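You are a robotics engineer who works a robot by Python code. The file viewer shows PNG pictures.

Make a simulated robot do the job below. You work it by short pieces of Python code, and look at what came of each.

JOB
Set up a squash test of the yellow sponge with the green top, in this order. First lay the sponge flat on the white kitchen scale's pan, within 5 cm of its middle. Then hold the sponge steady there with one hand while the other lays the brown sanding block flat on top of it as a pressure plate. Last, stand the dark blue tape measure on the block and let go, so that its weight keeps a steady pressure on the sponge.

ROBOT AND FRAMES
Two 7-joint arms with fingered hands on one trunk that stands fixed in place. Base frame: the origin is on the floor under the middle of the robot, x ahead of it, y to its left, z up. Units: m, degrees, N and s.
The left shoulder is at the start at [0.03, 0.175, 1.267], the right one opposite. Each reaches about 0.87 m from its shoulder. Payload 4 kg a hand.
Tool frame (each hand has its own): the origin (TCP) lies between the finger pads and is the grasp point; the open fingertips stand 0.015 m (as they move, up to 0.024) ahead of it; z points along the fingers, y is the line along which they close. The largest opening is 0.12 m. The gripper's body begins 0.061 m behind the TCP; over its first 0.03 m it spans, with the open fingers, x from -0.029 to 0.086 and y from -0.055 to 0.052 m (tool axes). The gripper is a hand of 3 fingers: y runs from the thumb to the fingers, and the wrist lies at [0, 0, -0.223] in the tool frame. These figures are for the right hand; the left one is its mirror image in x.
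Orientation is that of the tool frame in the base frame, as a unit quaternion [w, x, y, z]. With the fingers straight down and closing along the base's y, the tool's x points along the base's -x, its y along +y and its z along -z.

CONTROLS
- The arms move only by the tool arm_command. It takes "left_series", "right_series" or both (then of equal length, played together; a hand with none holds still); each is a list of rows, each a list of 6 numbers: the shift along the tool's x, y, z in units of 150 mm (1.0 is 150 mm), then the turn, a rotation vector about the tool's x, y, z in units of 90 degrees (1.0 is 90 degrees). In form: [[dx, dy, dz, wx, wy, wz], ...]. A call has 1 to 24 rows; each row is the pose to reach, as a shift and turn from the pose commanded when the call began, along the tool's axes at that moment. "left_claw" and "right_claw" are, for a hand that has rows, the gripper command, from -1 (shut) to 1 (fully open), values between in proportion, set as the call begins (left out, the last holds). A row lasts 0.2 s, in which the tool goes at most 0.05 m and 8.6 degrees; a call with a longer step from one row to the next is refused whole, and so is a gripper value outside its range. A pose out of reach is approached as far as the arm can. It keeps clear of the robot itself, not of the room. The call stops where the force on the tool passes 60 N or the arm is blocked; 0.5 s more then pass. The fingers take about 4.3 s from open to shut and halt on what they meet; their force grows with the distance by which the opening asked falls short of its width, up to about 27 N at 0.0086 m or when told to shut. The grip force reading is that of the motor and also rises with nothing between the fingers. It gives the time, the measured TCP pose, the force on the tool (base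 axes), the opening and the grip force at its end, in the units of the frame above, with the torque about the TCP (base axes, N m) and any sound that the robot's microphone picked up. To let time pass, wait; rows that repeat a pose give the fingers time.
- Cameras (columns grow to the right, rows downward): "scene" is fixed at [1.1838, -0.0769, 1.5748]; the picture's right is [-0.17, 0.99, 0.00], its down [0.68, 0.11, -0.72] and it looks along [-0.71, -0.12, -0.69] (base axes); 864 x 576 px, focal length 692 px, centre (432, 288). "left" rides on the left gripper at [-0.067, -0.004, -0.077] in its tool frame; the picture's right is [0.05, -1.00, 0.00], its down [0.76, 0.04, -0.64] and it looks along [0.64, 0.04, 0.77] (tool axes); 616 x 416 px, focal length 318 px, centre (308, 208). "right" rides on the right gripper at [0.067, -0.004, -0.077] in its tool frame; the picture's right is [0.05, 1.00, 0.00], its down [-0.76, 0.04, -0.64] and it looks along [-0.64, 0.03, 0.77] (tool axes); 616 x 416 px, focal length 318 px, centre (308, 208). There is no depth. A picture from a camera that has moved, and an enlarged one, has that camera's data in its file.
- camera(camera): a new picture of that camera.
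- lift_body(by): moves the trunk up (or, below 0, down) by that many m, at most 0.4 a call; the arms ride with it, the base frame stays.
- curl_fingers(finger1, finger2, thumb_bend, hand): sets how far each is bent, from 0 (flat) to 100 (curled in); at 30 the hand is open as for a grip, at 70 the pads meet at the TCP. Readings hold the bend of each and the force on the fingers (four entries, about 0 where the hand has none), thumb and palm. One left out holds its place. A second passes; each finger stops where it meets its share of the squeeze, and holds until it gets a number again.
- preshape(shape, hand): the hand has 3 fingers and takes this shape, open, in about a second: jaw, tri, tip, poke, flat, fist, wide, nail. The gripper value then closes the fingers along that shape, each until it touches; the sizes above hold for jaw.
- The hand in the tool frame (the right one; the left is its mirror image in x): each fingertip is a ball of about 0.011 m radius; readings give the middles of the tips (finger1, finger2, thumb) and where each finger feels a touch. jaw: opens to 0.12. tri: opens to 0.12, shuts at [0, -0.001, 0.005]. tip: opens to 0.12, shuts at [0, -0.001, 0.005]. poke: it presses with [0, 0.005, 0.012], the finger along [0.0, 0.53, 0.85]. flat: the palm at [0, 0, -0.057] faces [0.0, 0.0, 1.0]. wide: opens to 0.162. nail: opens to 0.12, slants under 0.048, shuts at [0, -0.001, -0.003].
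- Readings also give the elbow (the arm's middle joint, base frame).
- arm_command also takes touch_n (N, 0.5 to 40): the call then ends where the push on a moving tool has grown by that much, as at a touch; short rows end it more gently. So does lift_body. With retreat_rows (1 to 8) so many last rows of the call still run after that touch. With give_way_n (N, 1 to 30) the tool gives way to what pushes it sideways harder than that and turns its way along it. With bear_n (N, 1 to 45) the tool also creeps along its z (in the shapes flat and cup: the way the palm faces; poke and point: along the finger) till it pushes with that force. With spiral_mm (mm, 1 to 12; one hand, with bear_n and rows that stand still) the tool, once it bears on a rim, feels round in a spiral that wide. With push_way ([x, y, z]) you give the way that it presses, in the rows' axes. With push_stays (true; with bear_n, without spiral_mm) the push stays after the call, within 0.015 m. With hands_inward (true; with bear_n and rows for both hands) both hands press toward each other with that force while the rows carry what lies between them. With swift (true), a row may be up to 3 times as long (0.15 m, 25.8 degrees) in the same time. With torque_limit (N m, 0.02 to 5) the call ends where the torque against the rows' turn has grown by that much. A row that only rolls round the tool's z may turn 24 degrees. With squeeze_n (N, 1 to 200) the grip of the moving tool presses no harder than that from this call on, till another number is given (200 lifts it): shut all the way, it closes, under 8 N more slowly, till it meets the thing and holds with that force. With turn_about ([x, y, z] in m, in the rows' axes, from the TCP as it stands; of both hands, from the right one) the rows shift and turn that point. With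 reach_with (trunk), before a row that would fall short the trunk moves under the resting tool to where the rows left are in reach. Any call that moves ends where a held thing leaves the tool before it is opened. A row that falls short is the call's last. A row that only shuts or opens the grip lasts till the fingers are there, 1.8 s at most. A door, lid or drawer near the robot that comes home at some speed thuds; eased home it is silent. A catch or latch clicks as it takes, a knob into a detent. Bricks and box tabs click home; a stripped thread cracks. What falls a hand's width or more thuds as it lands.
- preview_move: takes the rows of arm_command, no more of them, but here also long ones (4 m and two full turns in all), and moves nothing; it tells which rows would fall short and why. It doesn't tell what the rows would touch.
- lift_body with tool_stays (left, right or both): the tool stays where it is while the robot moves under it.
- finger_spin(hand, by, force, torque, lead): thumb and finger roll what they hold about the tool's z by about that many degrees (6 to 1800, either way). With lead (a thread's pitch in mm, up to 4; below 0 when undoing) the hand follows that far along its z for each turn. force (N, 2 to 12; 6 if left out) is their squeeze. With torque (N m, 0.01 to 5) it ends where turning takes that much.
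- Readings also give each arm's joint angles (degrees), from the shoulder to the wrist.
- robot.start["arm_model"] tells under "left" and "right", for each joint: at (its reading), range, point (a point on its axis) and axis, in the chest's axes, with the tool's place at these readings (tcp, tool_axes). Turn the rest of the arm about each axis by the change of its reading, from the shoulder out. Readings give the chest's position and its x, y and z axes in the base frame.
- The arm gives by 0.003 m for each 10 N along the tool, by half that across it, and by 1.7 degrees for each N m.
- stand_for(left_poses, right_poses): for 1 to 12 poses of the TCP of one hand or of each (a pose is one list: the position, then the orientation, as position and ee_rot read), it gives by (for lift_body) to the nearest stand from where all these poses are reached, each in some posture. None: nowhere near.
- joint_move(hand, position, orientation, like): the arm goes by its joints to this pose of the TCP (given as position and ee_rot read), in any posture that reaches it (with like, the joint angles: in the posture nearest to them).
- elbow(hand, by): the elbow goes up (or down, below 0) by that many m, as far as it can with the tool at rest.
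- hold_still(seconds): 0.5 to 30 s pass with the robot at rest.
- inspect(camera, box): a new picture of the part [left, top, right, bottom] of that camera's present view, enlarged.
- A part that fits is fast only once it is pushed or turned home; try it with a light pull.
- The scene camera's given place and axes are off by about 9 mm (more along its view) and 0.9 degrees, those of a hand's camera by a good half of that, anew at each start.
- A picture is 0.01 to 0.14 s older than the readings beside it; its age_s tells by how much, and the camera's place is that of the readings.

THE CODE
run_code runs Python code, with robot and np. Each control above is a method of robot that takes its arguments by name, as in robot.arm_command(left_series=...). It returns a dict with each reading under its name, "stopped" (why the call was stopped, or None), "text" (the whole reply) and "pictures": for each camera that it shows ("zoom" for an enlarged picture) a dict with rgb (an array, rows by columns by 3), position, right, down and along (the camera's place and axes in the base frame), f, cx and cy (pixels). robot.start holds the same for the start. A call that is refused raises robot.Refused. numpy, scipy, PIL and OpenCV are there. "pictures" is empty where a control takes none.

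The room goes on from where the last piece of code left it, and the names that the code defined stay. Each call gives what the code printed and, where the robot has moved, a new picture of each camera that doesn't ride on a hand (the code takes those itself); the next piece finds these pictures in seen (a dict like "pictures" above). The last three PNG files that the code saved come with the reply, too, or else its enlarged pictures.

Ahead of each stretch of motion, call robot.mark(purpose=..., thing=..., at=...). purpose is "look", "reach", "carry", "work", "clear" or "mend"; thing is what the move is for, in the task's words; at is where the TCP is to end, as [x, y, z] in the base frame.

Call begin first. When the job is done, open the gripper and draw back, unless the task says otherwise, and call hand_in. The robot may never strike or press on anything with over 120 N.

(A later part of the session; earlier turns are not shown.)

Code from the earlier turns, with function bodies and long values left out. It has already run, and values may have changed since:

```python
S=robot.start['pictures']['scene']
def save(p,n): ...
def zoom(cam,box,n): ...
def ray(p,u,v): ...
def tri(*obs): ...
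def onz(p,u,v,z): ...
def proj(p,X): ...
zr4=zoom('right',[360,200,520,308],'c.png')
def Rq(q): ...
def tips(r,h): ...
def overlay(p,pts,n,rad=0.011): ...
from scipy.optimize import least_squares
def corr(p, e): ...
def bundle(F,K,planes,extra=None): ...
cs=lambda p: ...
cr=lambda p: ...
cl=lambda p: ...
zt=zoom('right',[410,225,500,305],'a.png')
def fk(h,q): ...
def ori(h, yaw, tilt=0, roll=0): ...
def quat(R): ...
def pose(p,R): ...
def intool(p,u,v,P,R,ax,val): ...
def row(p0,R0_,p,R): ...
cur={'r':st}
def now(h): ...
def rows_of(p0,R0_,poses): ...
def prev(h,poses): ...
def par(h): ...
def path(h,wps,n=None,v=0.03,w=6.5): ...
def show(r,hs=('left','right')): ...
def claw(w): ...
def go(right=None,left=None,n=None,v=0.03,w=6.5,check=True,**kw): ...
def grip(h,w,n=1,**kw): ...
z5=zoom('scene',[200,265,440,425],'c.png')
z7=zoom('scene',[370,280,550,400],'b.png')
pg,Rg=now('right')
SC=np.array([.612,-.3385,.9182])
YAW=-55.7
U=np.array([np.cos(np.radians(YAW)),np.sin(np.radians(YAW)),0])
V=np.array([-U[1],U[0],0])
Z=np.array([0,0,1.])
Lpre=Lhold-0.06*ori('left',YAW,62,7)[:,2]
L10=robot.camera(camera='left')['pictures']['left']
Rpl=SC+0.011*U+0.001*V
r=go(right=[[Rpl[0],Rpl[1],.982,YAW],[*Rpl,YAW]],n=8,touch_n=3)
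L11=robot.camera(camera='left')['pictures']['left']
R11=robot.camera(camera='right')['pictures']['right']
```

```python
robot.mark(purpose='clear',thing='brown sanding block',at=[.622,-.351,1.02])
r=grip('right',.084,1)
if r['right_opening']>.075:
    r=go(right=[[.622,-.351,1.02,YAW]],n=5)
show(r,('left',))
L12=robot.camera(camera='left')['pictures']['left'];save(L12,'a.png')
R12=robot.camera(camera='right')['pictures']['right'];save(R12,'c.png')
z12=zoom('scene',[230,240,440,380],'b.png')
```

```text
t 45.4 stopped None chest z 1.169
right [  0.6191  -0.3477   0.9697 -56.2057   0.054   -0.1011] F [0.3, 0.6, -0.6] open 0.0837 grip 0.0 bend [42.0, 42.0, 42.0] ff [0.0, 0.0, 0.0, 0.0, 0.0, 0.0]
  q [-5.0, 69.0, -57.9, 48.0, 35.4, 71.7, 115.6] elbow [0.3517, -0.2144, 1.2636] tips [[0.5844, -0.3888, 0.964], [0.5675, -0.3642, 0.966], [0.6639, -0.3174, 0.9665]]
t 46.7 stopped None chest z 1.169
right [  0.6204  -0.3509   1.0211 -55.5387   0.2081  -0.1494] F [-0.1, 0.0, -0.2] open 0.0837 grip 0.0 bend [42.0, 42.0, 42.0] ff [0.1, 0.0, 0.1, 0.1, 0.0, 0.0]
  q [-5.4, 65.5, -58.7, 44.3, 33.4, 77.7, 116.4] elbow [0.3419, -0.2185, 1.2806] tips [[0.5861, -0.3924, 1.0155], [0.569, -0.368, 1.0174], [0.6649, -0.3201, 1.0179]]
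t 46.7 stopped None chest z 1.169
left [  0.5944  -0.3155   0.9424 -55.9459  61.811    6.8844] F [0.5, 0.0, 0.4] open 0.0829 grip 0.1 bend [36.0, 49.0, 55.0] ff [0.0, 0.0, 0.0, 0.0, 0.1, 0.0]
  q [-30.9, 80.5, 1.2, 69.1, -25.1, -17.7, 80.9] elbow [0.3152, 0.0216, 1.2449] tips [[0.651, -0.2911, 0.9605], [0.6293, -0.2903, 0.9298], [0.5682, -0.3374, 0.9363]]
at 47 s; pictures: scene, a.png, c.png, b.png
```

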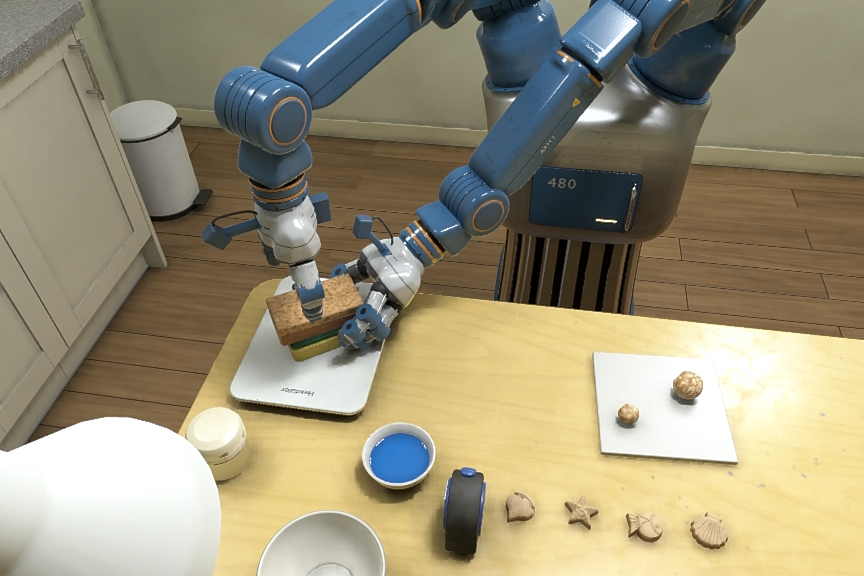

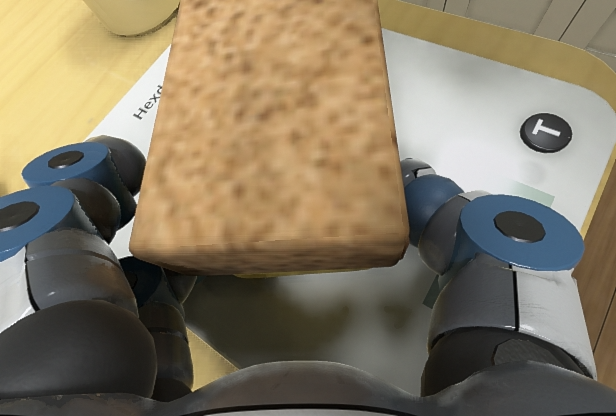

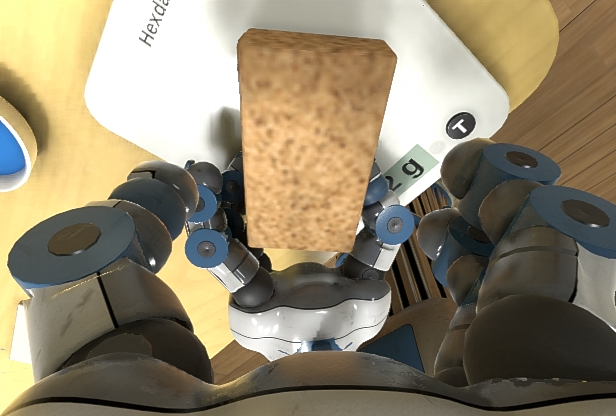

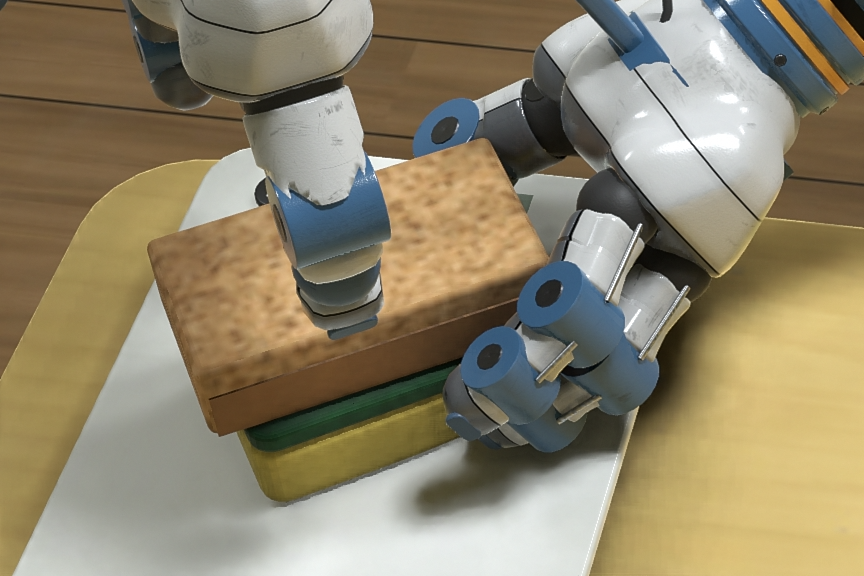

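```python
robot.mark(purpose='clear',thing='yellow sponge with the green top',at=[.48,.12,1.09])
r=grip('left',.105,1)
print(r['left_fingertips'])
if min(abs(t[1]) for t in r['left_fingertips'])>.053:
    r=go(left=[[*Lpre,YAW,62,7],[.512,-.08,1.05,-44,50,3],[.48,.12,1.09,-30,35,0]],n=18)
L13=robot.camera(camera='left')['pictures']['left']
R13=robot.camera(camera='right')['pictures']['right'];save(R13,'a.png')
z13=zoom('scene',[230,240,440,380],'b.png')
zt13=zoom('scene',[390,450,579,576],'c.png')
```

```text
t 47.8 stopped None chest z 1.169
left [  0.5943  -0.3155   0.9425 -55.9953  61.8542   6.7961] F [0.3, 0.2, 0.4] open 0.1052 grip 0.0 bend [35.0, 35.0, 35.0] ff [0.0, 0.0, 0.0, 0.0, 0.1, 0.0]
  q [-30.9, 80.5, 1.3, 69.1, -25.1, -17.6, 80.9] elbow [0.3152, 0.0216, 1.2449] tips [[0.651, -0.2908, 0.9612], [0.6473, -0.2773, 0.9346], [0.5425, -0.3532, 0.9337]]
[[-0.0153, 0.0626, 0.0045], [0.0147, 0.0639, 0.0056], [-0.0001, -0.0646, 0.0026]]
t 51.8 stopped None chest z 1.1687
left [  0.4803   0.1215   1.0896 -29.8761  35.1541   0.1049] F [-0.4, -0.5, 0.4] open 0.105 grip 0.1 bend [35.0, 35.0, 35.0] ff [0.1, 0.1, 0.0, 0.0, 0.0, 0.1]
  q [-0.7, 13.8, 4.1, 126.4, -21.1, 10.7, 78.8] elbow [0.1434, 0.2788, 1.4679] tips [[0.5246, 0.1683, 1.0948], [0.5034, 0.1804, 1.0774], [0.4499, 0.0652, 1.0866]]
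at 52 s; pictures: scene, a.png, b.png, c.png
```

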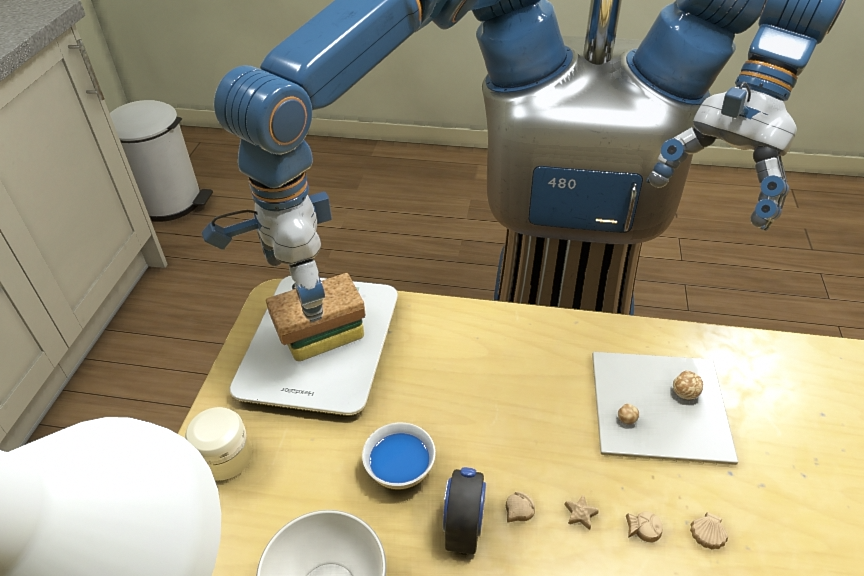

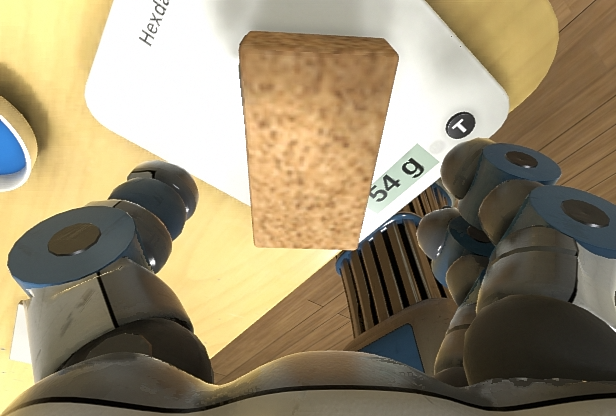

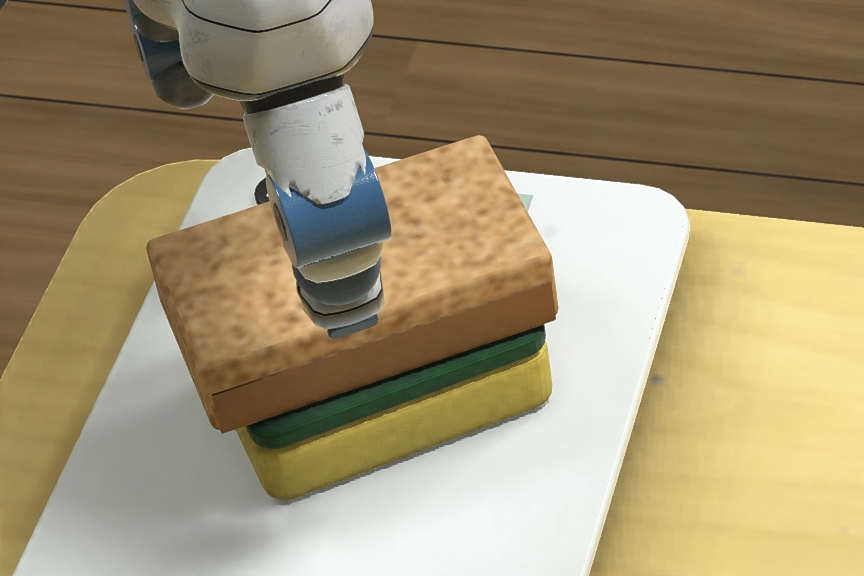

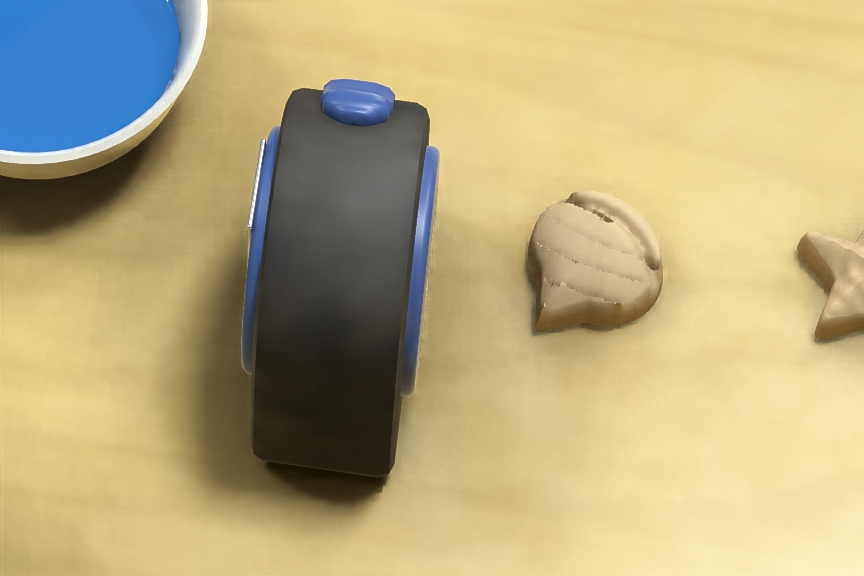

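```python
print('disc',tri((cs(zt13),256,250),(cr(zt),255,255)))
print('clip top',tri((cs(zt13),262,140),(cr(zt),293,296)),tri((cs(zt13),249,228),(cr(zt),269,341)))
print('other disc',onz(cs(zt13),428,272,.935))
print('edges',[onz(cs(zt13),*uv,zz) for uv,zz in [((254,457),.908),((391,476),.908),((290,90),.962),((428,105),.962)]])
BT=[tri((cs(z13),*a),(cr(R13),*b)) for a,b in [((145,241),(400,53)),((481,133),(356,250)),((553,253),(253,247)),((208,372),(238,46))]];print(BT)
for p,uvs in [(cs(z13),[(145,241),(481,133),(553,253),(208,372)]),(cr(R13),[(400,53),(356,250),(253,247),(238,46)])]:
    Q=np.array([onz(p,*uv,.9745) for uv in uvs]);a=(Q[0]+Q[3]-Q[1]-Q[2])/2
    print(Q.mean(0),np.linalg.norm(a),np.degrees(np.arctan2(a[1],a[0])),np.linalg.norm(Q[0]-Q[3]),np.linalg.norm(Q[1]-Q[2]))
print('bowl rim',[onz(cs(S),*uv,.93) for uv in [(436,454),(363,455),(399,422),(399,489)]])
for t in (50,55,60): prev('right',[([.78,-.123,.99],ori('right',2,t)),([.835,-.121,.94],ori('right',2,t)),([.83,-.121,1.0],ori('right',2,t)),([.613,-.338,1.04],ori('right',-56,t))])
```

```text
disc (array([ 0.8376, -0.1383,  0.9349]), [np.float64(0.0009164884049759885), np.float64(0.0009164884049760082)])
clip top (array([ 0.8249, -0.1394,  0.9593]), [np.float64(0.0002816005463225991), np.float64(0.00028160054632265347)]) (array([ 0.8461, -0.1389,  0.9591]), [np.float64(0.00029870891188164573), np.float64(0.0002987089118815752)])
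other disc [ 0.8373 -0.1008  0.935 ]
edges [array([ 0.8726, -0.1343,  0.908 ]), array([ 0.872, -0.104,  0.908]), array([ 0.8133, -0.1352,  0.962 ]), array([ 0.8123, -0.1045,  0.962 ])]
[(array([ 0.617 , -0.4024,  0.9759]), [np.float64(0.0010347122161934723), np.float64(0.0010347122161934114)]), (array([ 0.557 , -0.3129,  0.9786]), [np.float64(0.000829568434594128), np.float64(0.0008295684345940776)]), (array([ 0.606 , -0.2775,  0.9782]), [np.float64(0.0004059789093014156), np.float64(0.000405978909301355)]), (array([ 0.6669, -0.366 ,  0.9757]), [np.float64(0.0002421528383428873), np.float64(0.00024215283834294743)])]
[ 0.6099 -0.3409  0.9745] 0.10864899124390533 -54.67014345371144 0.061724029100841 0.06068797033335607
[ 0.6097 -0.3375  0.9745] 0.11150382388593065 -55.61067481772369 0.06258639028235441 0.06272368704883953
bowl rim [array([ 0.7777, -0.1597,  0.93  ]), array([ 0.7914, -0.238 ,  0.93  ]), array([ 0.7429, -0.2081,  0.93  ]), array([ 0.8255, -0.1908,  0.93  ])]
every row is in reach
right fingertips at the last pose, as now bent (base frame): [[0.578, -0.378, 1.049], [0.567, -0.361, 1.026], [0.66, -0.309, 1.038]]
every row is in reach
right fingertips at the last pose, as now bent (base frame): [[0.578, -0.377, 1.05], [0.568, -0.362, 1.026], [0.66, -0.309, 1.039]]
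every row is in reach
right fingertips at the last pose, as now bent (base frame): [[0.577, -0.377, 1.051], [0.568, -0.363, 1.025], [0.66, -0.31, 1.039]]
at 52 s; pictures: scene
```

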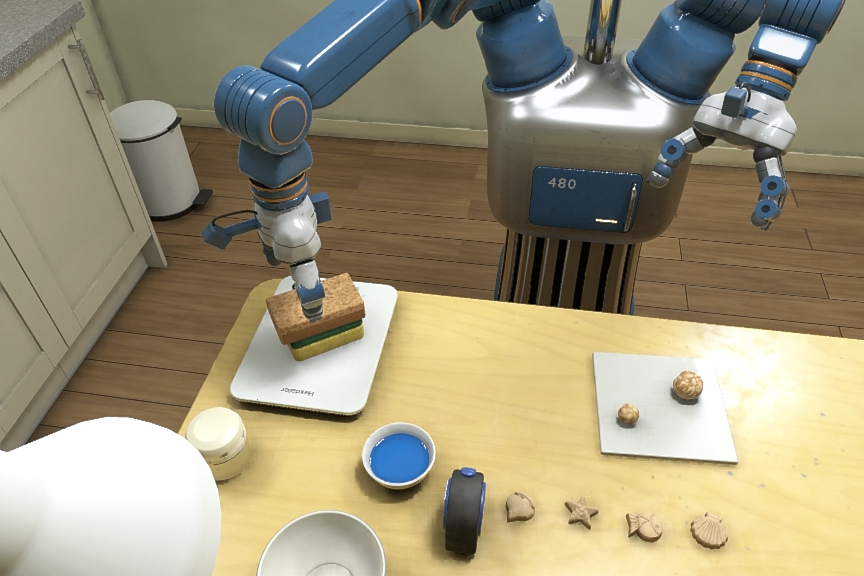

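```python
fj=[intool(cs(z7),*uv,pg,Rg,0,.028) for uv in [(256,369),(283,425)]];print('finger joints at 57mm',fj,'thumb',intool(cs(z7),658,238,pg,Rg,0,.014))
zbw=zoom('scene',[339,415,459,495],'a.png')
rimr=[(96,178),(100,150),(120,118),(160,96),(215,88),(262,92),(298,110),(315,142),(305,180),(275,210),(230,231),(180,238),(135,230),(105,207)]
rims=[(435.5,454),(362.5,455),(399,422.5),(399,488.5)]
def rs(x):
    return [np.linalg.norm(onz(cr(zr4),*uv,x[2])[:2]-x[:2])-x[3] for uv in rimr]+[2*(np.linalg.norm(onz(cs(S),*uv,x[2])[:2]-x[:2])-x[3]) for uv in rims]
bw=least_squares(rs,[.784,-.2,.93,.04]).x;print('bowl',bw,np.round(rs(bw),4))
th=np.linspace(0,2*np.pi,120);rim=np.c_[bw[0]+bw[3]*np.cos(th),bw[1]+bw[3]*np.sin(th),np.full(120,bw[2])]
def clear(P,R,op):
    q=(rim-P)@R;k=(op-.057)/(.12-.057);out={}
    j1=fj[0][1:]*(1-k)+k*np.array([.057,-.030]);j2=fj[1][1:]*(1-k)+k*np.array([.067,-.0075]);tp=np.array([.04+k*.031,.005])
    for nme,j in(('j1',j1),('j2',j2)):
        dx=np.maximum(np.abs(q[:,0])-.0285,0);dr=np.maximum(np.linalg.norm(q[:,1:]-j,axis=1)-.0125,0);out[nme]=np.hypot(dx,dr).min()
    out['tip']=np.linalg.norm(q-[-.015,*tp],axis=1).min()-.012
    out['body']=np.linalg.norm(np.maximum(np.abs(q-[0,0,-.085])-[.032,.055,.026],0),axis=1).min()
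    return {k:round(float(v),4) for k,v in out.items()}
for t in (50,55):
  for xx,zz in [(.832,.942),(.832,.947),(.836,.947),(.832,.952)]:
    for op in (.055,.065): print(t,xx,zz,op,clear(np.array([xx,-.1195,zz]),ori('right',1,t),op))
```

```text
finger joints at 57mm [array([ 0.028 ,  0.0545, -0.0257]), array([ 0.028 ,  0.0481, -0.002 ])] thumb [ 0.014  -0.0561 -0.0264]
bowl [ 0.7816 -0.2003  0.9258  0.0409] [-0.0013 -0.0001  0.0023  0.0015 -0.0012 -0.0012 -0.0006 -0.0002  0.0003
  0.0005  0.0003  0.     -0.0001 -0.0008 -0.0016 -0.0019  0.0019  0.0018]
50 0.832 0.942 0.055 {'j1': 0.0045, 'j2': 0.0, 'tip': 0.0087, 'body': 0.0297}
50 0.832 0.942 0.065 {'j1': 0.0052, 'j2': 0.0, 'tip': 0.0055, 'body': 0.0297}
50 0.832 0.947 0.055 {'j1': 0.009, 'j2': 0.0, 'tip': 0.0096, 'body': 0.0347}
50 0.832 0.947 0.065 {'j1': 0.0096, 'j2': 0.0, 'tip': 0.0067, 'body': 0.0347}
50 0.836 0.947 0.055 {'j1': 0.0082, 'j2': 0.0007, 'tip': 0.0125, 'body': 0.0347}
50 0.836 0.947 0.065 {'j1': 0.0088, 'j2': 0.0, 'tip': 0.0097, 'body': 0.0347}
50 0.832 0.952 0.055 {'j1': 0.0137, 'j2': 0.0024, 'tip': 0.0116, 'body': 0.0397}
50 0.832 0.952 0.065 {'j1': 0.0143, 'j2': 0.0019, 'tip': 0.0089, 'body': 0.0397}
55 0.832 0.942 0.055 {'j1': 0.002, 'j2': 0.0, 'tip': 0.0096, 'body': 0.0239}
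55 0.832 0.942 0.065 {'j1': 0.0027, 'j2': 0.0, 'tip': 0.0066, 'body': 0.0239}
55 0.832 0.947 0.055 {'j1': 0.0064, 'j2': 0.0, 'tip': 0.0105, 'body': 0.0289}
55 0.832 0.947 0.065 {'j1': 0.007, 'j2': 0.0, 'tip': 0.0075, 'body': 0.0289}
55 0.836 0.947 0.055 {'j1': 0.0056, 'j2': 0.0004, 'tip': 0.0134, 'body': 0.0289}
55 0.836 0.947 0.065 {'j1': 0.0061, 'j2': 0.0, 'tip': 0.0105, 'body': 0.0289}
55 0.832 0.952 0.055 {'j1': 0.0111, 'j2': 0.0023, 'tip': 0.0123, 'body': 0.0339}
55 0.832 0.952 0.065 {'j1': 0.0117, 'j2': 0.0017, 'tip': 0.0096, 'body': 0.0339}
at 52 s; pictures: a.png
```

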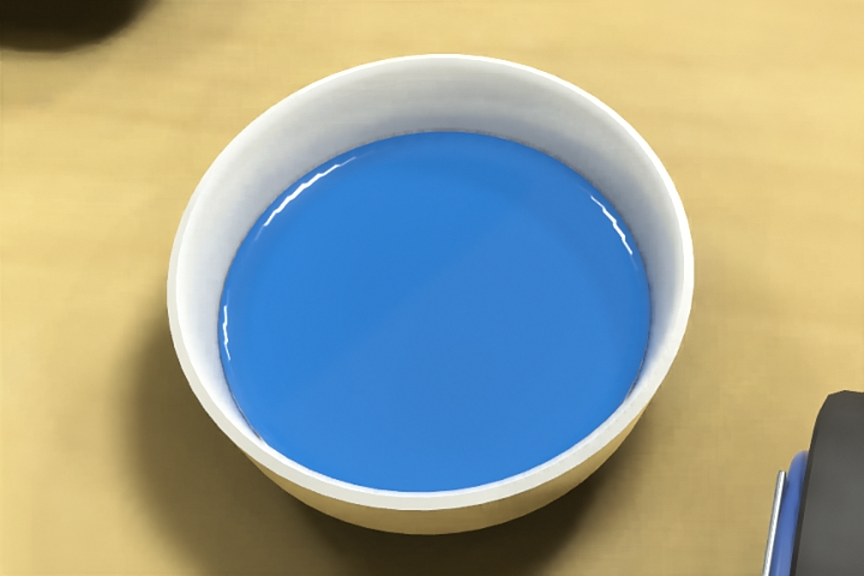

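```python
D=np.array([.8375,-.1195,.935]);res_=[]
for t in (52,55,58,62):
  for ro in (0,-4,-8):
    R=ori('right',1,t,ro)
    for xx in np.arange(.826,.85,.002):
      for zz in np.arange(.94,.96,.002):
        P=np.array([xx,-.1185,zz]);c=clear(P,R,.054)
        up=P+R@[.015,.029,.006]-D;lo=P+R@[-.015,.029,.006]-D;tb=P+R@[0,-.03,.003]-D
        wr=np.linalg.norm(P-.223*R[:,2]-[.03,-.175,1.14])
        res_.append((t,ro,xx,zz,min(c.values()),np.hypot(up[0],up[2]),wr,tb[0],tb[2]))
A=np.array(res_)
for ro in (0,-4,-8):
  for lim in (.024,.026,.028,.030,.032):
    a=A[(A[:,1]==ro)&(A[:,5]<=lim)&(A[:,6]<.638)];print(lim,a[a[:,4].argmax()])
```

```text
0.024 [58.      0.      0.838   0.944   0.001   0.0233  0.6261  0.0025  0.0074]
0.026 [52.      0.      0.838   0.948   0.0029  0.0259  0.6369  0.0023  0.0112]
0.028 [52.      0.      0.838   0.95    0.0044  0.0275  0.6367  0.0023  0.0132]
0.03 [55.      0.      0.844   0.948   0.0068  0.03    0.6368  0.0084  0.0113]
0.032 [55.      0.      0.842   0.952   0.0082  0.0318  0.6345  0.0064  0.0153]
0.024 [52.     -4.      0.834   0.946   0.0019  0.0238  0.6339 -0.0017  0.0071]
0.026 [52.     -4.      0.838   0.946   0.0041  0.0259  0.6378  0.0023  0.0071]
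0.028 [52.     -4.      0.838   0.948   0.0056  0.0275  0.6376  0.0023  0.0091]
0.03 [55.     -4.      0.844   0.946   0.0077  0.03    0.6377  0.0084  0.0072]
0.032 [55.     -4.      0.842   0.95    0.0094  0.0318  0.6353  0.0064  0.0112]
0.024 [52.     -8.      0.834   0.944   0.0033  0.0238  0.635  -0.0017  0.003 ]
0.026 [55.     -8.      0.84    0.942   0.0051  0.0258  0.6351  0.0044  0.0011]
0.028 [55.     -8.      0.838   0.946   0.0071  0.0279  0.6327  0.0024  0.0051]
0.03 [55.     -8.      0.838   0.948   0.0087  0.0296  0.6325  0.0024  0.0071]
0.032 [55.     -8.      0.842   0.948   0.0109  0.0317  0.6364  0.0064  0.0071]
at 52 s; pictures: none, as the robot has not moved
```

```python
TG=np.array([.840,-.1185,.948]);print(clear(TG,ori('right',1,55,-4),.056))
robot.mark(purpose='reach',thing='dark blue tape measure',at=[float(x) for x in TG])
r=go(right=[[.705,-.225,1.038,-26,29,-2],[.808,-.119,1.0,1,55,-4]],n=18,right_claw=claw(.056))
R14=robot.camera(camera='right')['pictures']['right']
overlay(cr(R14),[D+[0,s_*.019,0]+.0275*np.array([np.cos(a),0,np.sin(a)]) for s_ in(-1,1) for a in (0,np.pi/2,np.pi)]+list(rim[::20]),'a.png',.001)
z14=zoom('scene',[340,390,619,576],'b.png')
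```

```text
{'j1': 0.0103, 'j2': 0.0066, 'tip': 0.0173, 'body': 0.0326}
t 55.9 stopped None chest z 1.1683
right [ 0.8083 -0.117   0.9994  1.2709 55.0373 -3.7643] F [0.2, 0.0, -0.6] open 0.0556 grip 0.1 bend [52.0, 52.0, 51.0] ff [0.0, 0.0, 0.2, 0.0, 0.1, 0.0]
  q [-19.8, 73.8, -36.1, 55.8, 26.9, 3.1, 75.4] elbow [0.346, -0.1121, 1.256] tips [[0.822, -0.1536, 1.011], [0.8059, -0.1556, 0.9872], [0.8098, -0.0768, 0.995]]
a.png [ 0.865  -0.1385  0.935 ] 338.57031536941054 146.95090066768256 1.68652163769273
a.png [ 0.8375 -0.1385  0.9625] 349.04588480834417 173.51809094960652 2.05243974499267
a.png [ 0.81   -0.1385  0.935 ] 336.2933358784728 238.6587603070488 1.8274725850555094
a.png [ 0.865  -0.1005  0.935 ] 274.31325755422614 140.67618986076434 1.7210038580538887
a.png [ 0.8375 -0.1005  0.9625] 270.7605950067014 166.51194027025488 2.1037356921041903
a.png [ 0.81   -0.1005  0.935 ] 266.4962868883897 233.88322390298944 1.8680286552520728
a.png [ 0.8225 -0.2003  0.9258] 434.21170671237314 227.594826830357 1.6534656515681923
a.png [ 0.8018 -0.1647  0.9258] 377.44156653521196 258.4979792809837 1.7348898444259648
a.png [ 0.7606 -0.1653  0.9258] 379.14896491783526 334.9123841675631 1.843923868778055
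a.png [ 0.7408 -0.2014  0.9258] 444.7825827585848 376.82612884172477 1.861699345694988
a.png [ 0.7624 -0.2364  0.9258] 501.0055875053265 336.03881034292147 1.766383624715188
a.png [ 0.8036 -0.2348  0.9258] 490.7574913095382 262.53122191337366 1.6670879111008103
at 56 s; pictures: scene, a.png, b.png
```

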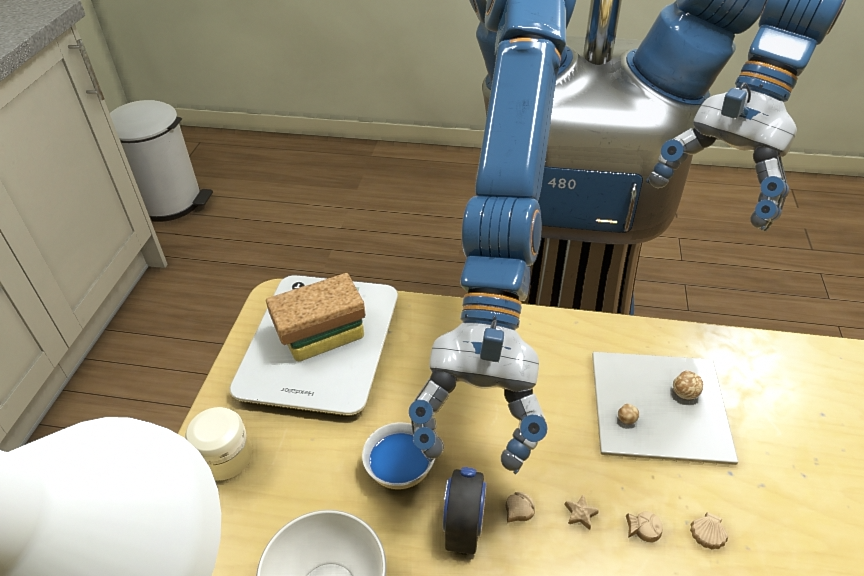

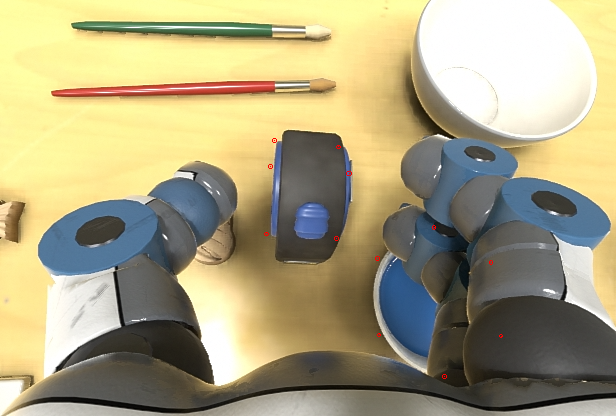

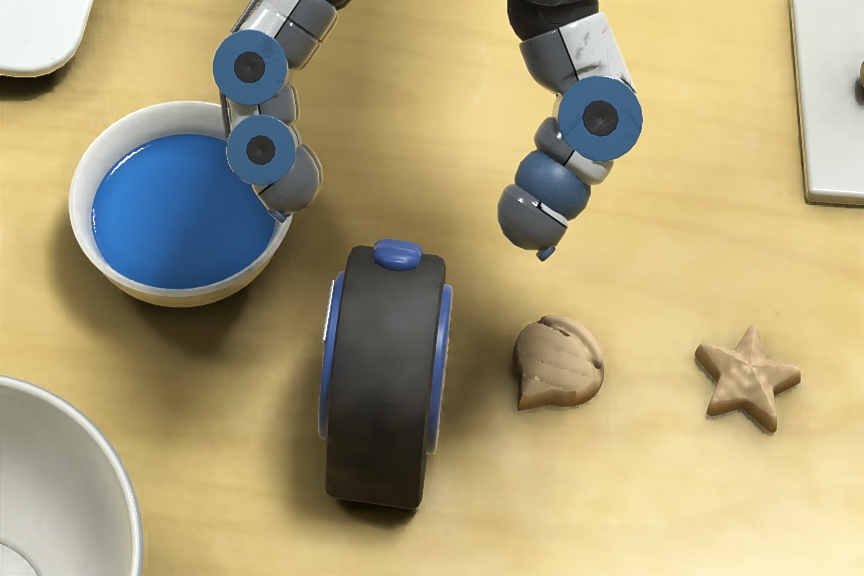

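```python
print([proj(cs(z14),t) for t in tips(cur['r'],'right')])
r=go(right=[[.833,-.117,.973,1,55,-4],[.840,-.117,.948,1,55,-4]],n=8,touch_n=3)
R15=robot.camera(camera='right')['pictures']['right'];save(R15,'a.png')
z15=zoom('scene',[340,390,619,576],'b.png')
```

```text
[array([288.1523, 177.3176]), array([291.9252, 175.6516]), array([536.7256, 206.0712])]
t 59.0 stopped None chest z 1.1683
right [ 0.8397 -0.1184  0.9494  1.1691 55.0412 -3.7114] F [-0.7, 0.6, -0.6] open 0.0556 grip 0.0 bend [52.0, 52.0, 51.0] ff [0.0, 0.0, 0.1, 0.0, 0.0, 0.0]
  q [-13.1, 89.1, -45.3, 31.0, 29.2, 12.4, 83.8] elbow [0.3612, -0.1209, 1.1659] tips [[0.8533, -0.1551, 0.961], [0.8372, -0.157, 0.9372], [0.8413, -0.0782, 0.945]]
at 59 s; pictures: scene, a.png, b.png
```

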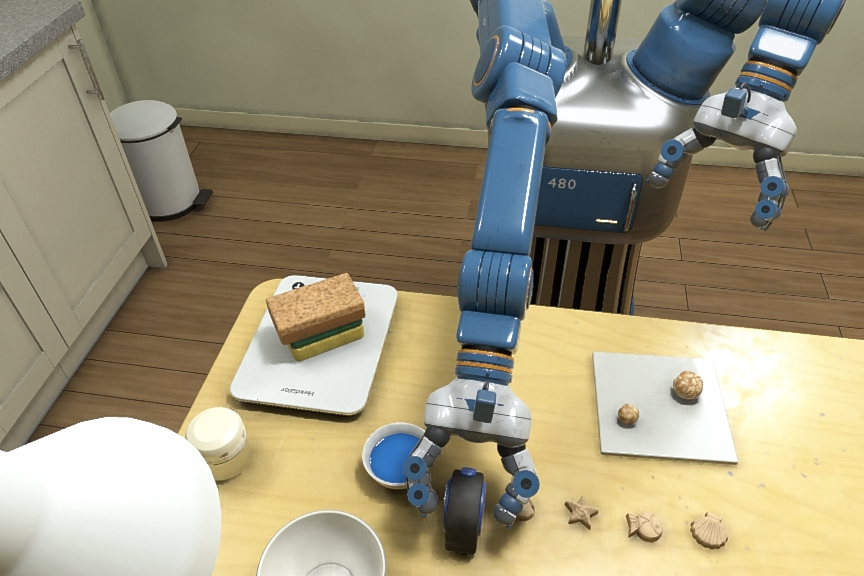

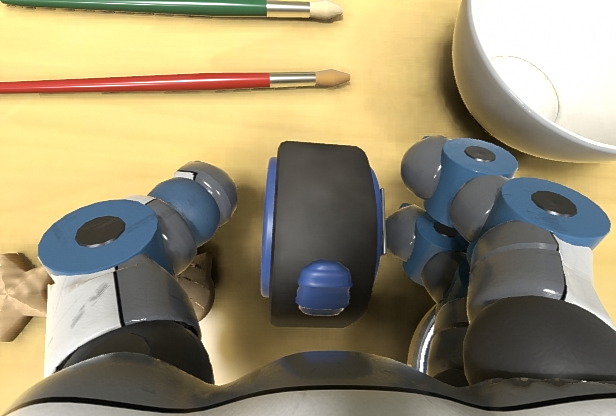

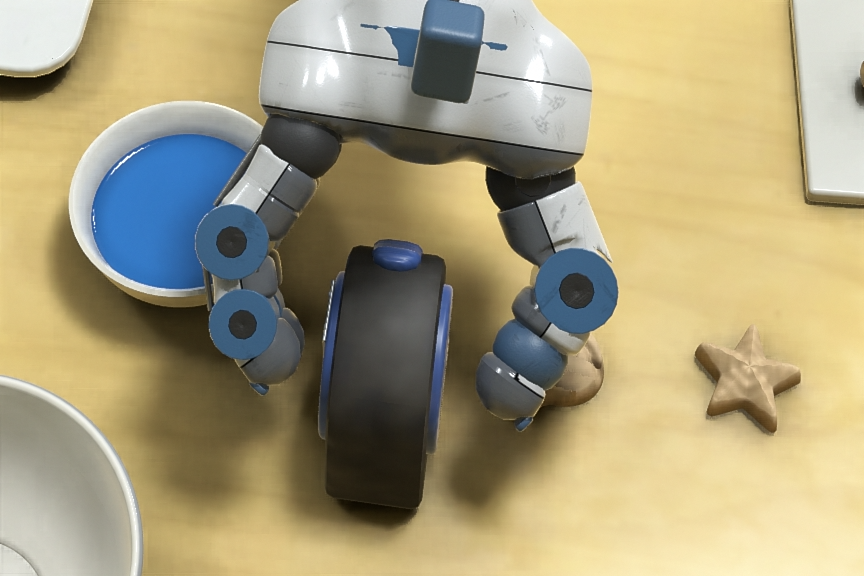

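```python
r=grip('right',0,1,squeeze_n=15)
pt,Rt=now('right');part=par('right')
if 'right_touch' in r: print([None if t is None else pt+Rt@np.array(t) for t in r['right_touch']])
R16=robot.camera(camera='right')['pictures']['right'];save(R16,'a.png')
z16=zoom('scene',[340,390,619,576],'b.png')
```

```text
t 61.4 stopped None chest z 1.1683
right [ 0.8394 -0.1191  0.9488  1.0227 54.7891 -3.7579] F [-0.4, 0.4, 0.2] open 0.0268 grip 15.2 bend [60.0, 61.0, 62.0] ff [8.0, 6.0, 0.0, 0.0, 14.4, 0.0]
  q [-13.3, 88.9, -45.0, 31.6, 29.3, 12.1, 83.6] elbow [0.3588, -0.1194, 1.1662] tips [[0.8522, -0.1434, 0.96], [0.8353, -0.1457, 0.9355], [0.8417, -0.0949, 0.9452]]
right_touch [[0.0159, 0.0166, 0.0038], [-0.0153, 0.0157, 0.0036], [0.0005, -0.015, 0.0043]]
[array([ 0.852 , -0.1347,  0.9607]), array([ 0.8338, -0.1358,  0.9353]), array([ 0.8429, -0.1042,  0.9458])]
at 61 s; pictures: scene, a.png, b.png
```

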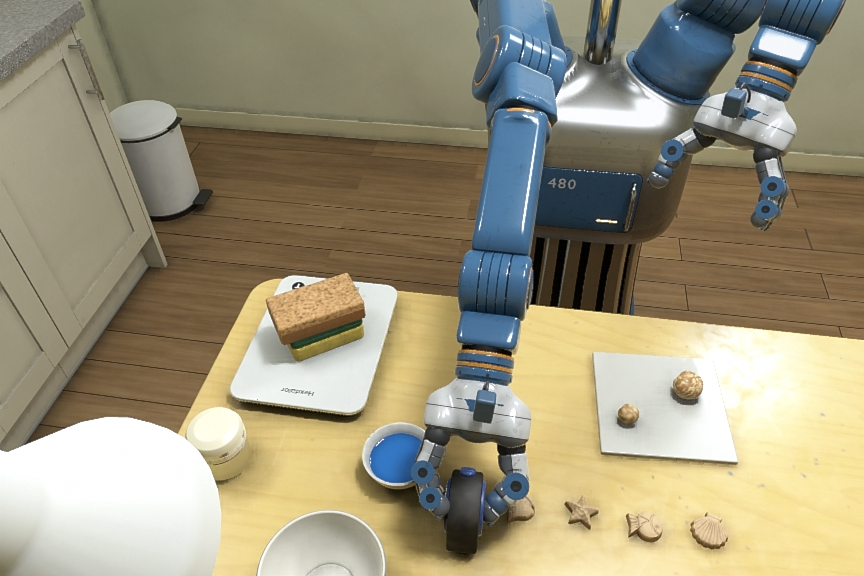

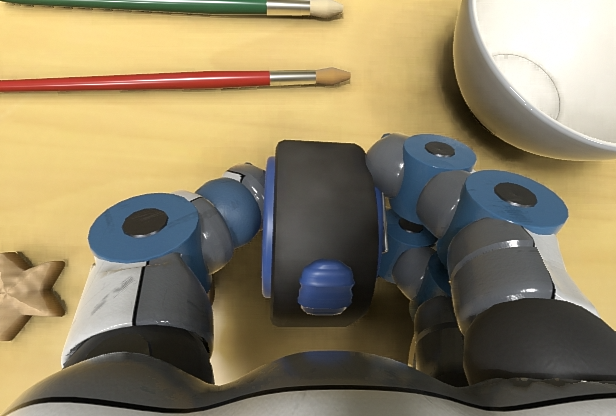

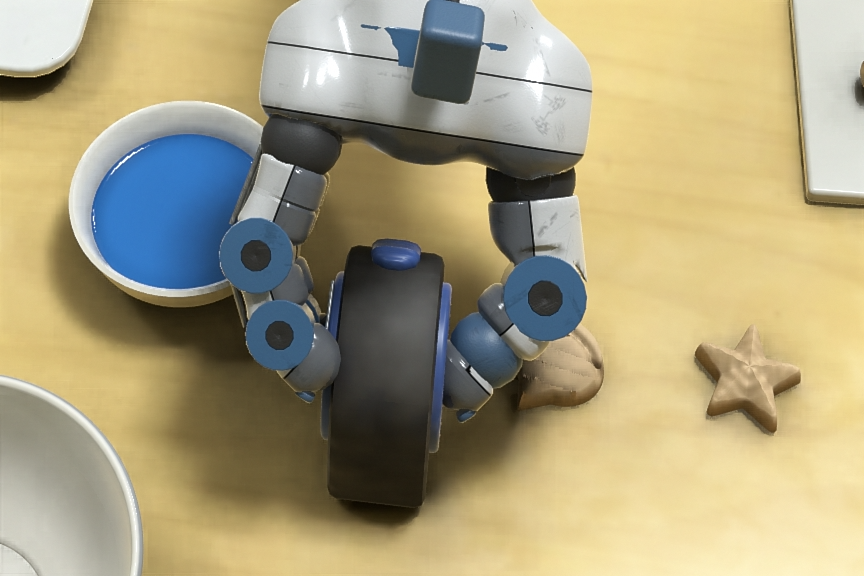

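```python
a0=np.array([onz(cs(z5),*uv,.9182) for uv in [(352,345),(580,267)]]);a1=np.array([onz(cs(z13),*uv,.9182) for uv in [(287,499),(545,404)]])
print('sponge shift',a1-a0)
TP=np.array([.6135,-.3385,0])+0.002*U;TP[2]=1.025
robot.mark(purpose='carry',thing='dark blue tape measure',at=[float(x) for x in TP])
tl,ro=part[4],part[5]
r=go(right=[[.832,-.120,1.005,1,tl,ro],[.735,-.222,1.06,-26,tl,ro],[TP[0]+.008,TP[1]+.008,1.056,-54,tl,ro],[TP[0],TP[1],1.040,-55.5,tl,ro]],n=20)
R17=robot.camera(camera='right')['pictures']['right'];save(R17,'a.png')
z17=zoom('scene',[200,190,470,370],'b.png')
```

```text
sponge shift [[ 0.0003  0.0027  0.    ]
 [-0.0019  0.0013  0.    ]]
t 65.8 stopped None chest z 1.1683
right [  0.6131  -0.3406   1.0408 -55.6091  55.1658  -3.9691] F [-1.2, -0.8, -2.3] open 0.0266 grip 15.2 bend [60.0, 61.0, 62.0] ff [7.9, 6.6, 0.0, 0.1, 14.6, 0.1]
  q [-43.9, 85.7, -86.5, 94.5, 43.4, 18.4, 119.3] elbow [0.2936, 0.0114, 1.2563] tips [[0.5999, -0.3646, 1.0522], [0.5905, -0.3507, 1.027], [0.6345, -0.3292, 1.0371]]
right_touch [[0.0159, 0.0172, 0.0051], [-0.0158, 0.0157, 0.0045], [0.0002, -0.0153, 0.0035]]
at 66 s; pictures: scene, a.png, b.png
```

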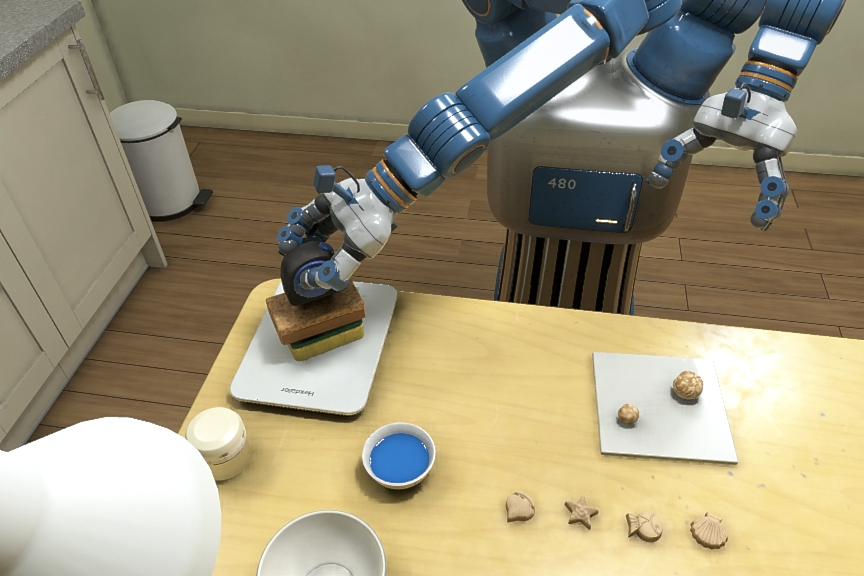

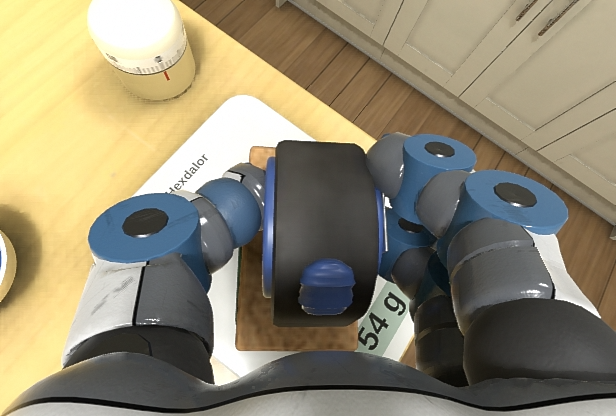

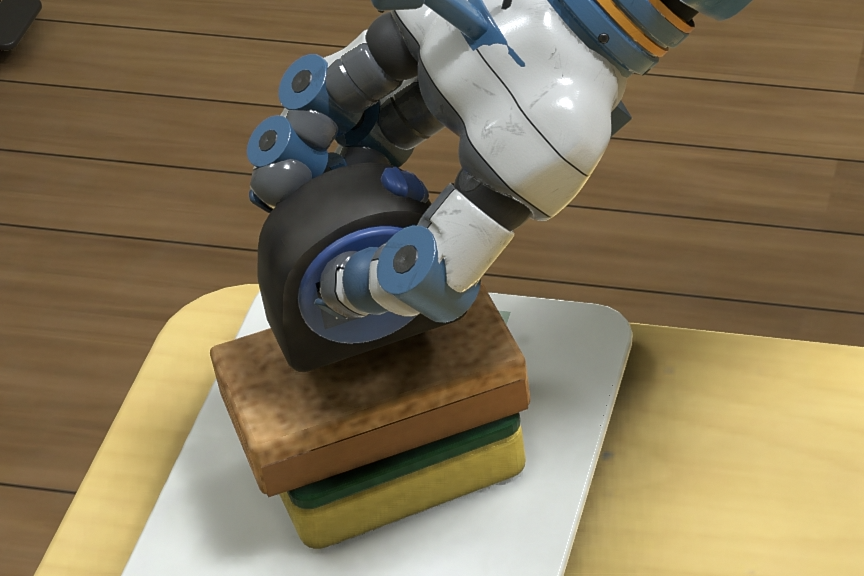

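```python
M=np.stack([U,V,Z],1)
p,R=now('right')
tb=p+R@(Rt.T@(np.array([.8375,-.1197,.900])-pt));print('tape base',(tb-SC)@M)
print('tape up',(R@Rt.T@Z)@M)
print('block by hand cam',[(onz(cr(R17),*uv,.9755)-SC)@M for uv in [(235,351),(358,352),(250,146)]])
print('block by scene',[(onz(cs(z17),*uv,.9755)-SC)@M for uv in [(210,346),(255,452),(526,362)]])
print('sponge base by scene',[(onz(cs(z17),*uv,.9182)-SC)@M for uv in [(330,546),(420,514),(510,481),(300,538)]])
print('tape edge by scene',[(onz(cs(z17),*uv,tb[2])-SC)@M for uv in [(305,371),(425,331)]])
```

```text
tape base [ 0.0008 -0.001   0.0738]
tape up [-0.0066  0.0037  1.    ]
block by hand cam [array([-0.0521,  0.0282,  0.0573]), array([-0.052 , -0.0332,  0.0573]), array([0.0573, 0.0293, 0.0573])]
block by scene [array([ 0.0559, -0.0324,  0.0573]), array([0.0552, 0.0306, 0.0573]), array([-0.0531,  0.0299,  0.0573])]
sponge base by scene [array([0.0367, 0.0363, 0.    ]), array([-0.0006,  0.0358,  0.    ]), array([-0.039 ,  0.0347,  0.    ]), array([0.0462, 0.0272, 0.    ])]
tape edge by scene [array([0.0284, 0.0143, 0.0738]), array([-0.0195,  0.0134,  0.0738])]
at 66 s; pictures: none, as the robot has not moved
```

```python
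q=par('right');T2=p+0.002*V-0.0005*U;T2[2]=1.0228
r=go(right=[[*T2,q[3],tl,ro]],n=7,touch_n=3)
R18=robot.camera(camera='right')['pictures']['right'];save(R18,'a.png')
z18=zoom('scene',[200,190,470,370],'b.png')
```

```text
t 67.8 stopped stopped in row 7 (right hand): the force on the tool changed by as much as was asked; the commanded pose now lies on the row's line, as far along as the tool got chest z 1.1683
right [  0.6158  -0.3367   1.0282 -55.7065  54.7081  -3.8631] F [0.0, -0.4, -1.1] open 0.0266 grip 14.8 bend [60.0, 61.0, 62.0] ff [8.0, 7.2, 0.1, 0.0, 15.1, 0.0]
  q [-43.3, 86.7, -85.6, 93.8, 43.9, 18.2, 120.0] elbow [0.2974, 0.0096, 1.2534] tips [[0.6026, -0.3608, 1.0395], [0.5919, -0.3462, 1.0147], [0.6372, -0.3254, 1.0245]]
right_touch [[0.0164, 0.0175, 0.0042], [-0.0151, 0.016, 0.0042], [0.0001, -0.0157, 0.0038]]
at 68 s; pictures: scene, a.png, b.png
```

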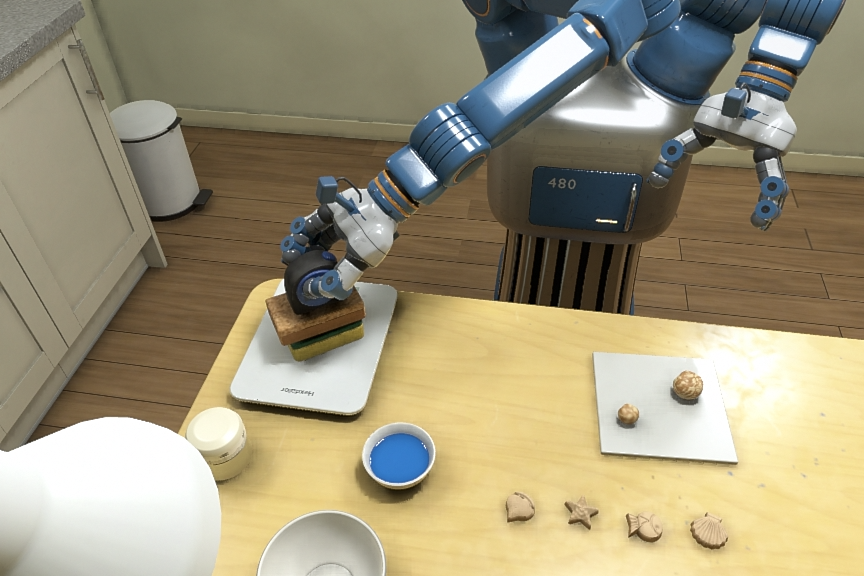

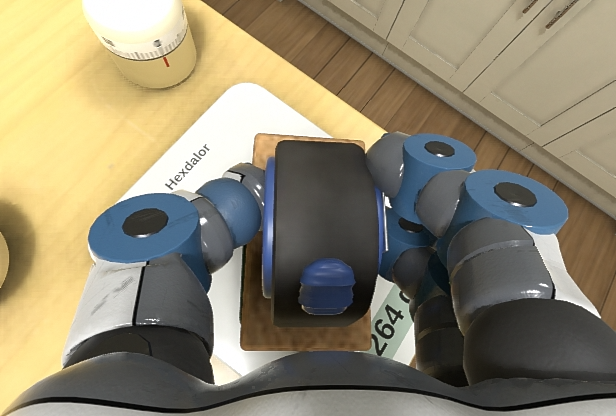

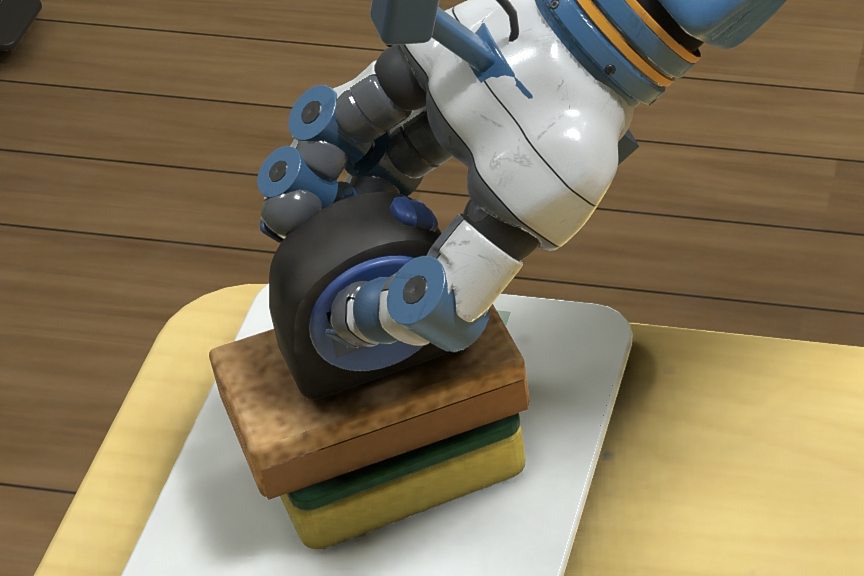

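```python
robot.mark(purpose='clear',thing='dark blue tape measure',at=[.565,-.265,1.14])
r=grip('right',.075,2)
R19=robot.camera(camera='right')['pictures']['right'];save(R19,'a.png')
z19=zoom('scene',[200,190,470,370],'b.png')
```

```text
t 69.5 stopped None chest z 1.1683
right [  0.6162  -0.3367   1.0278 -55.7065  54.7081  -3.8631] F [0.5, 0.2, -0.6] open 0.0733 grip 0.1 bend [45.0, 45.0, 45.0] ff [0.0, 0.0, 0.0, 0.0, 0.0, 0.0]
  q [-43.3, 86.8, -85.6, 93.7, 44.0, 18.3, 120.1] elbow [0.2981, 0.0049, 1.2523] tips [[0.5847, -0.3731, 1.0405], [0.574, -0.3596, 1.0152], [0.6577, -0.311, 1.0229]]
at 70 s; pictures: scene, a.png, b.png
```

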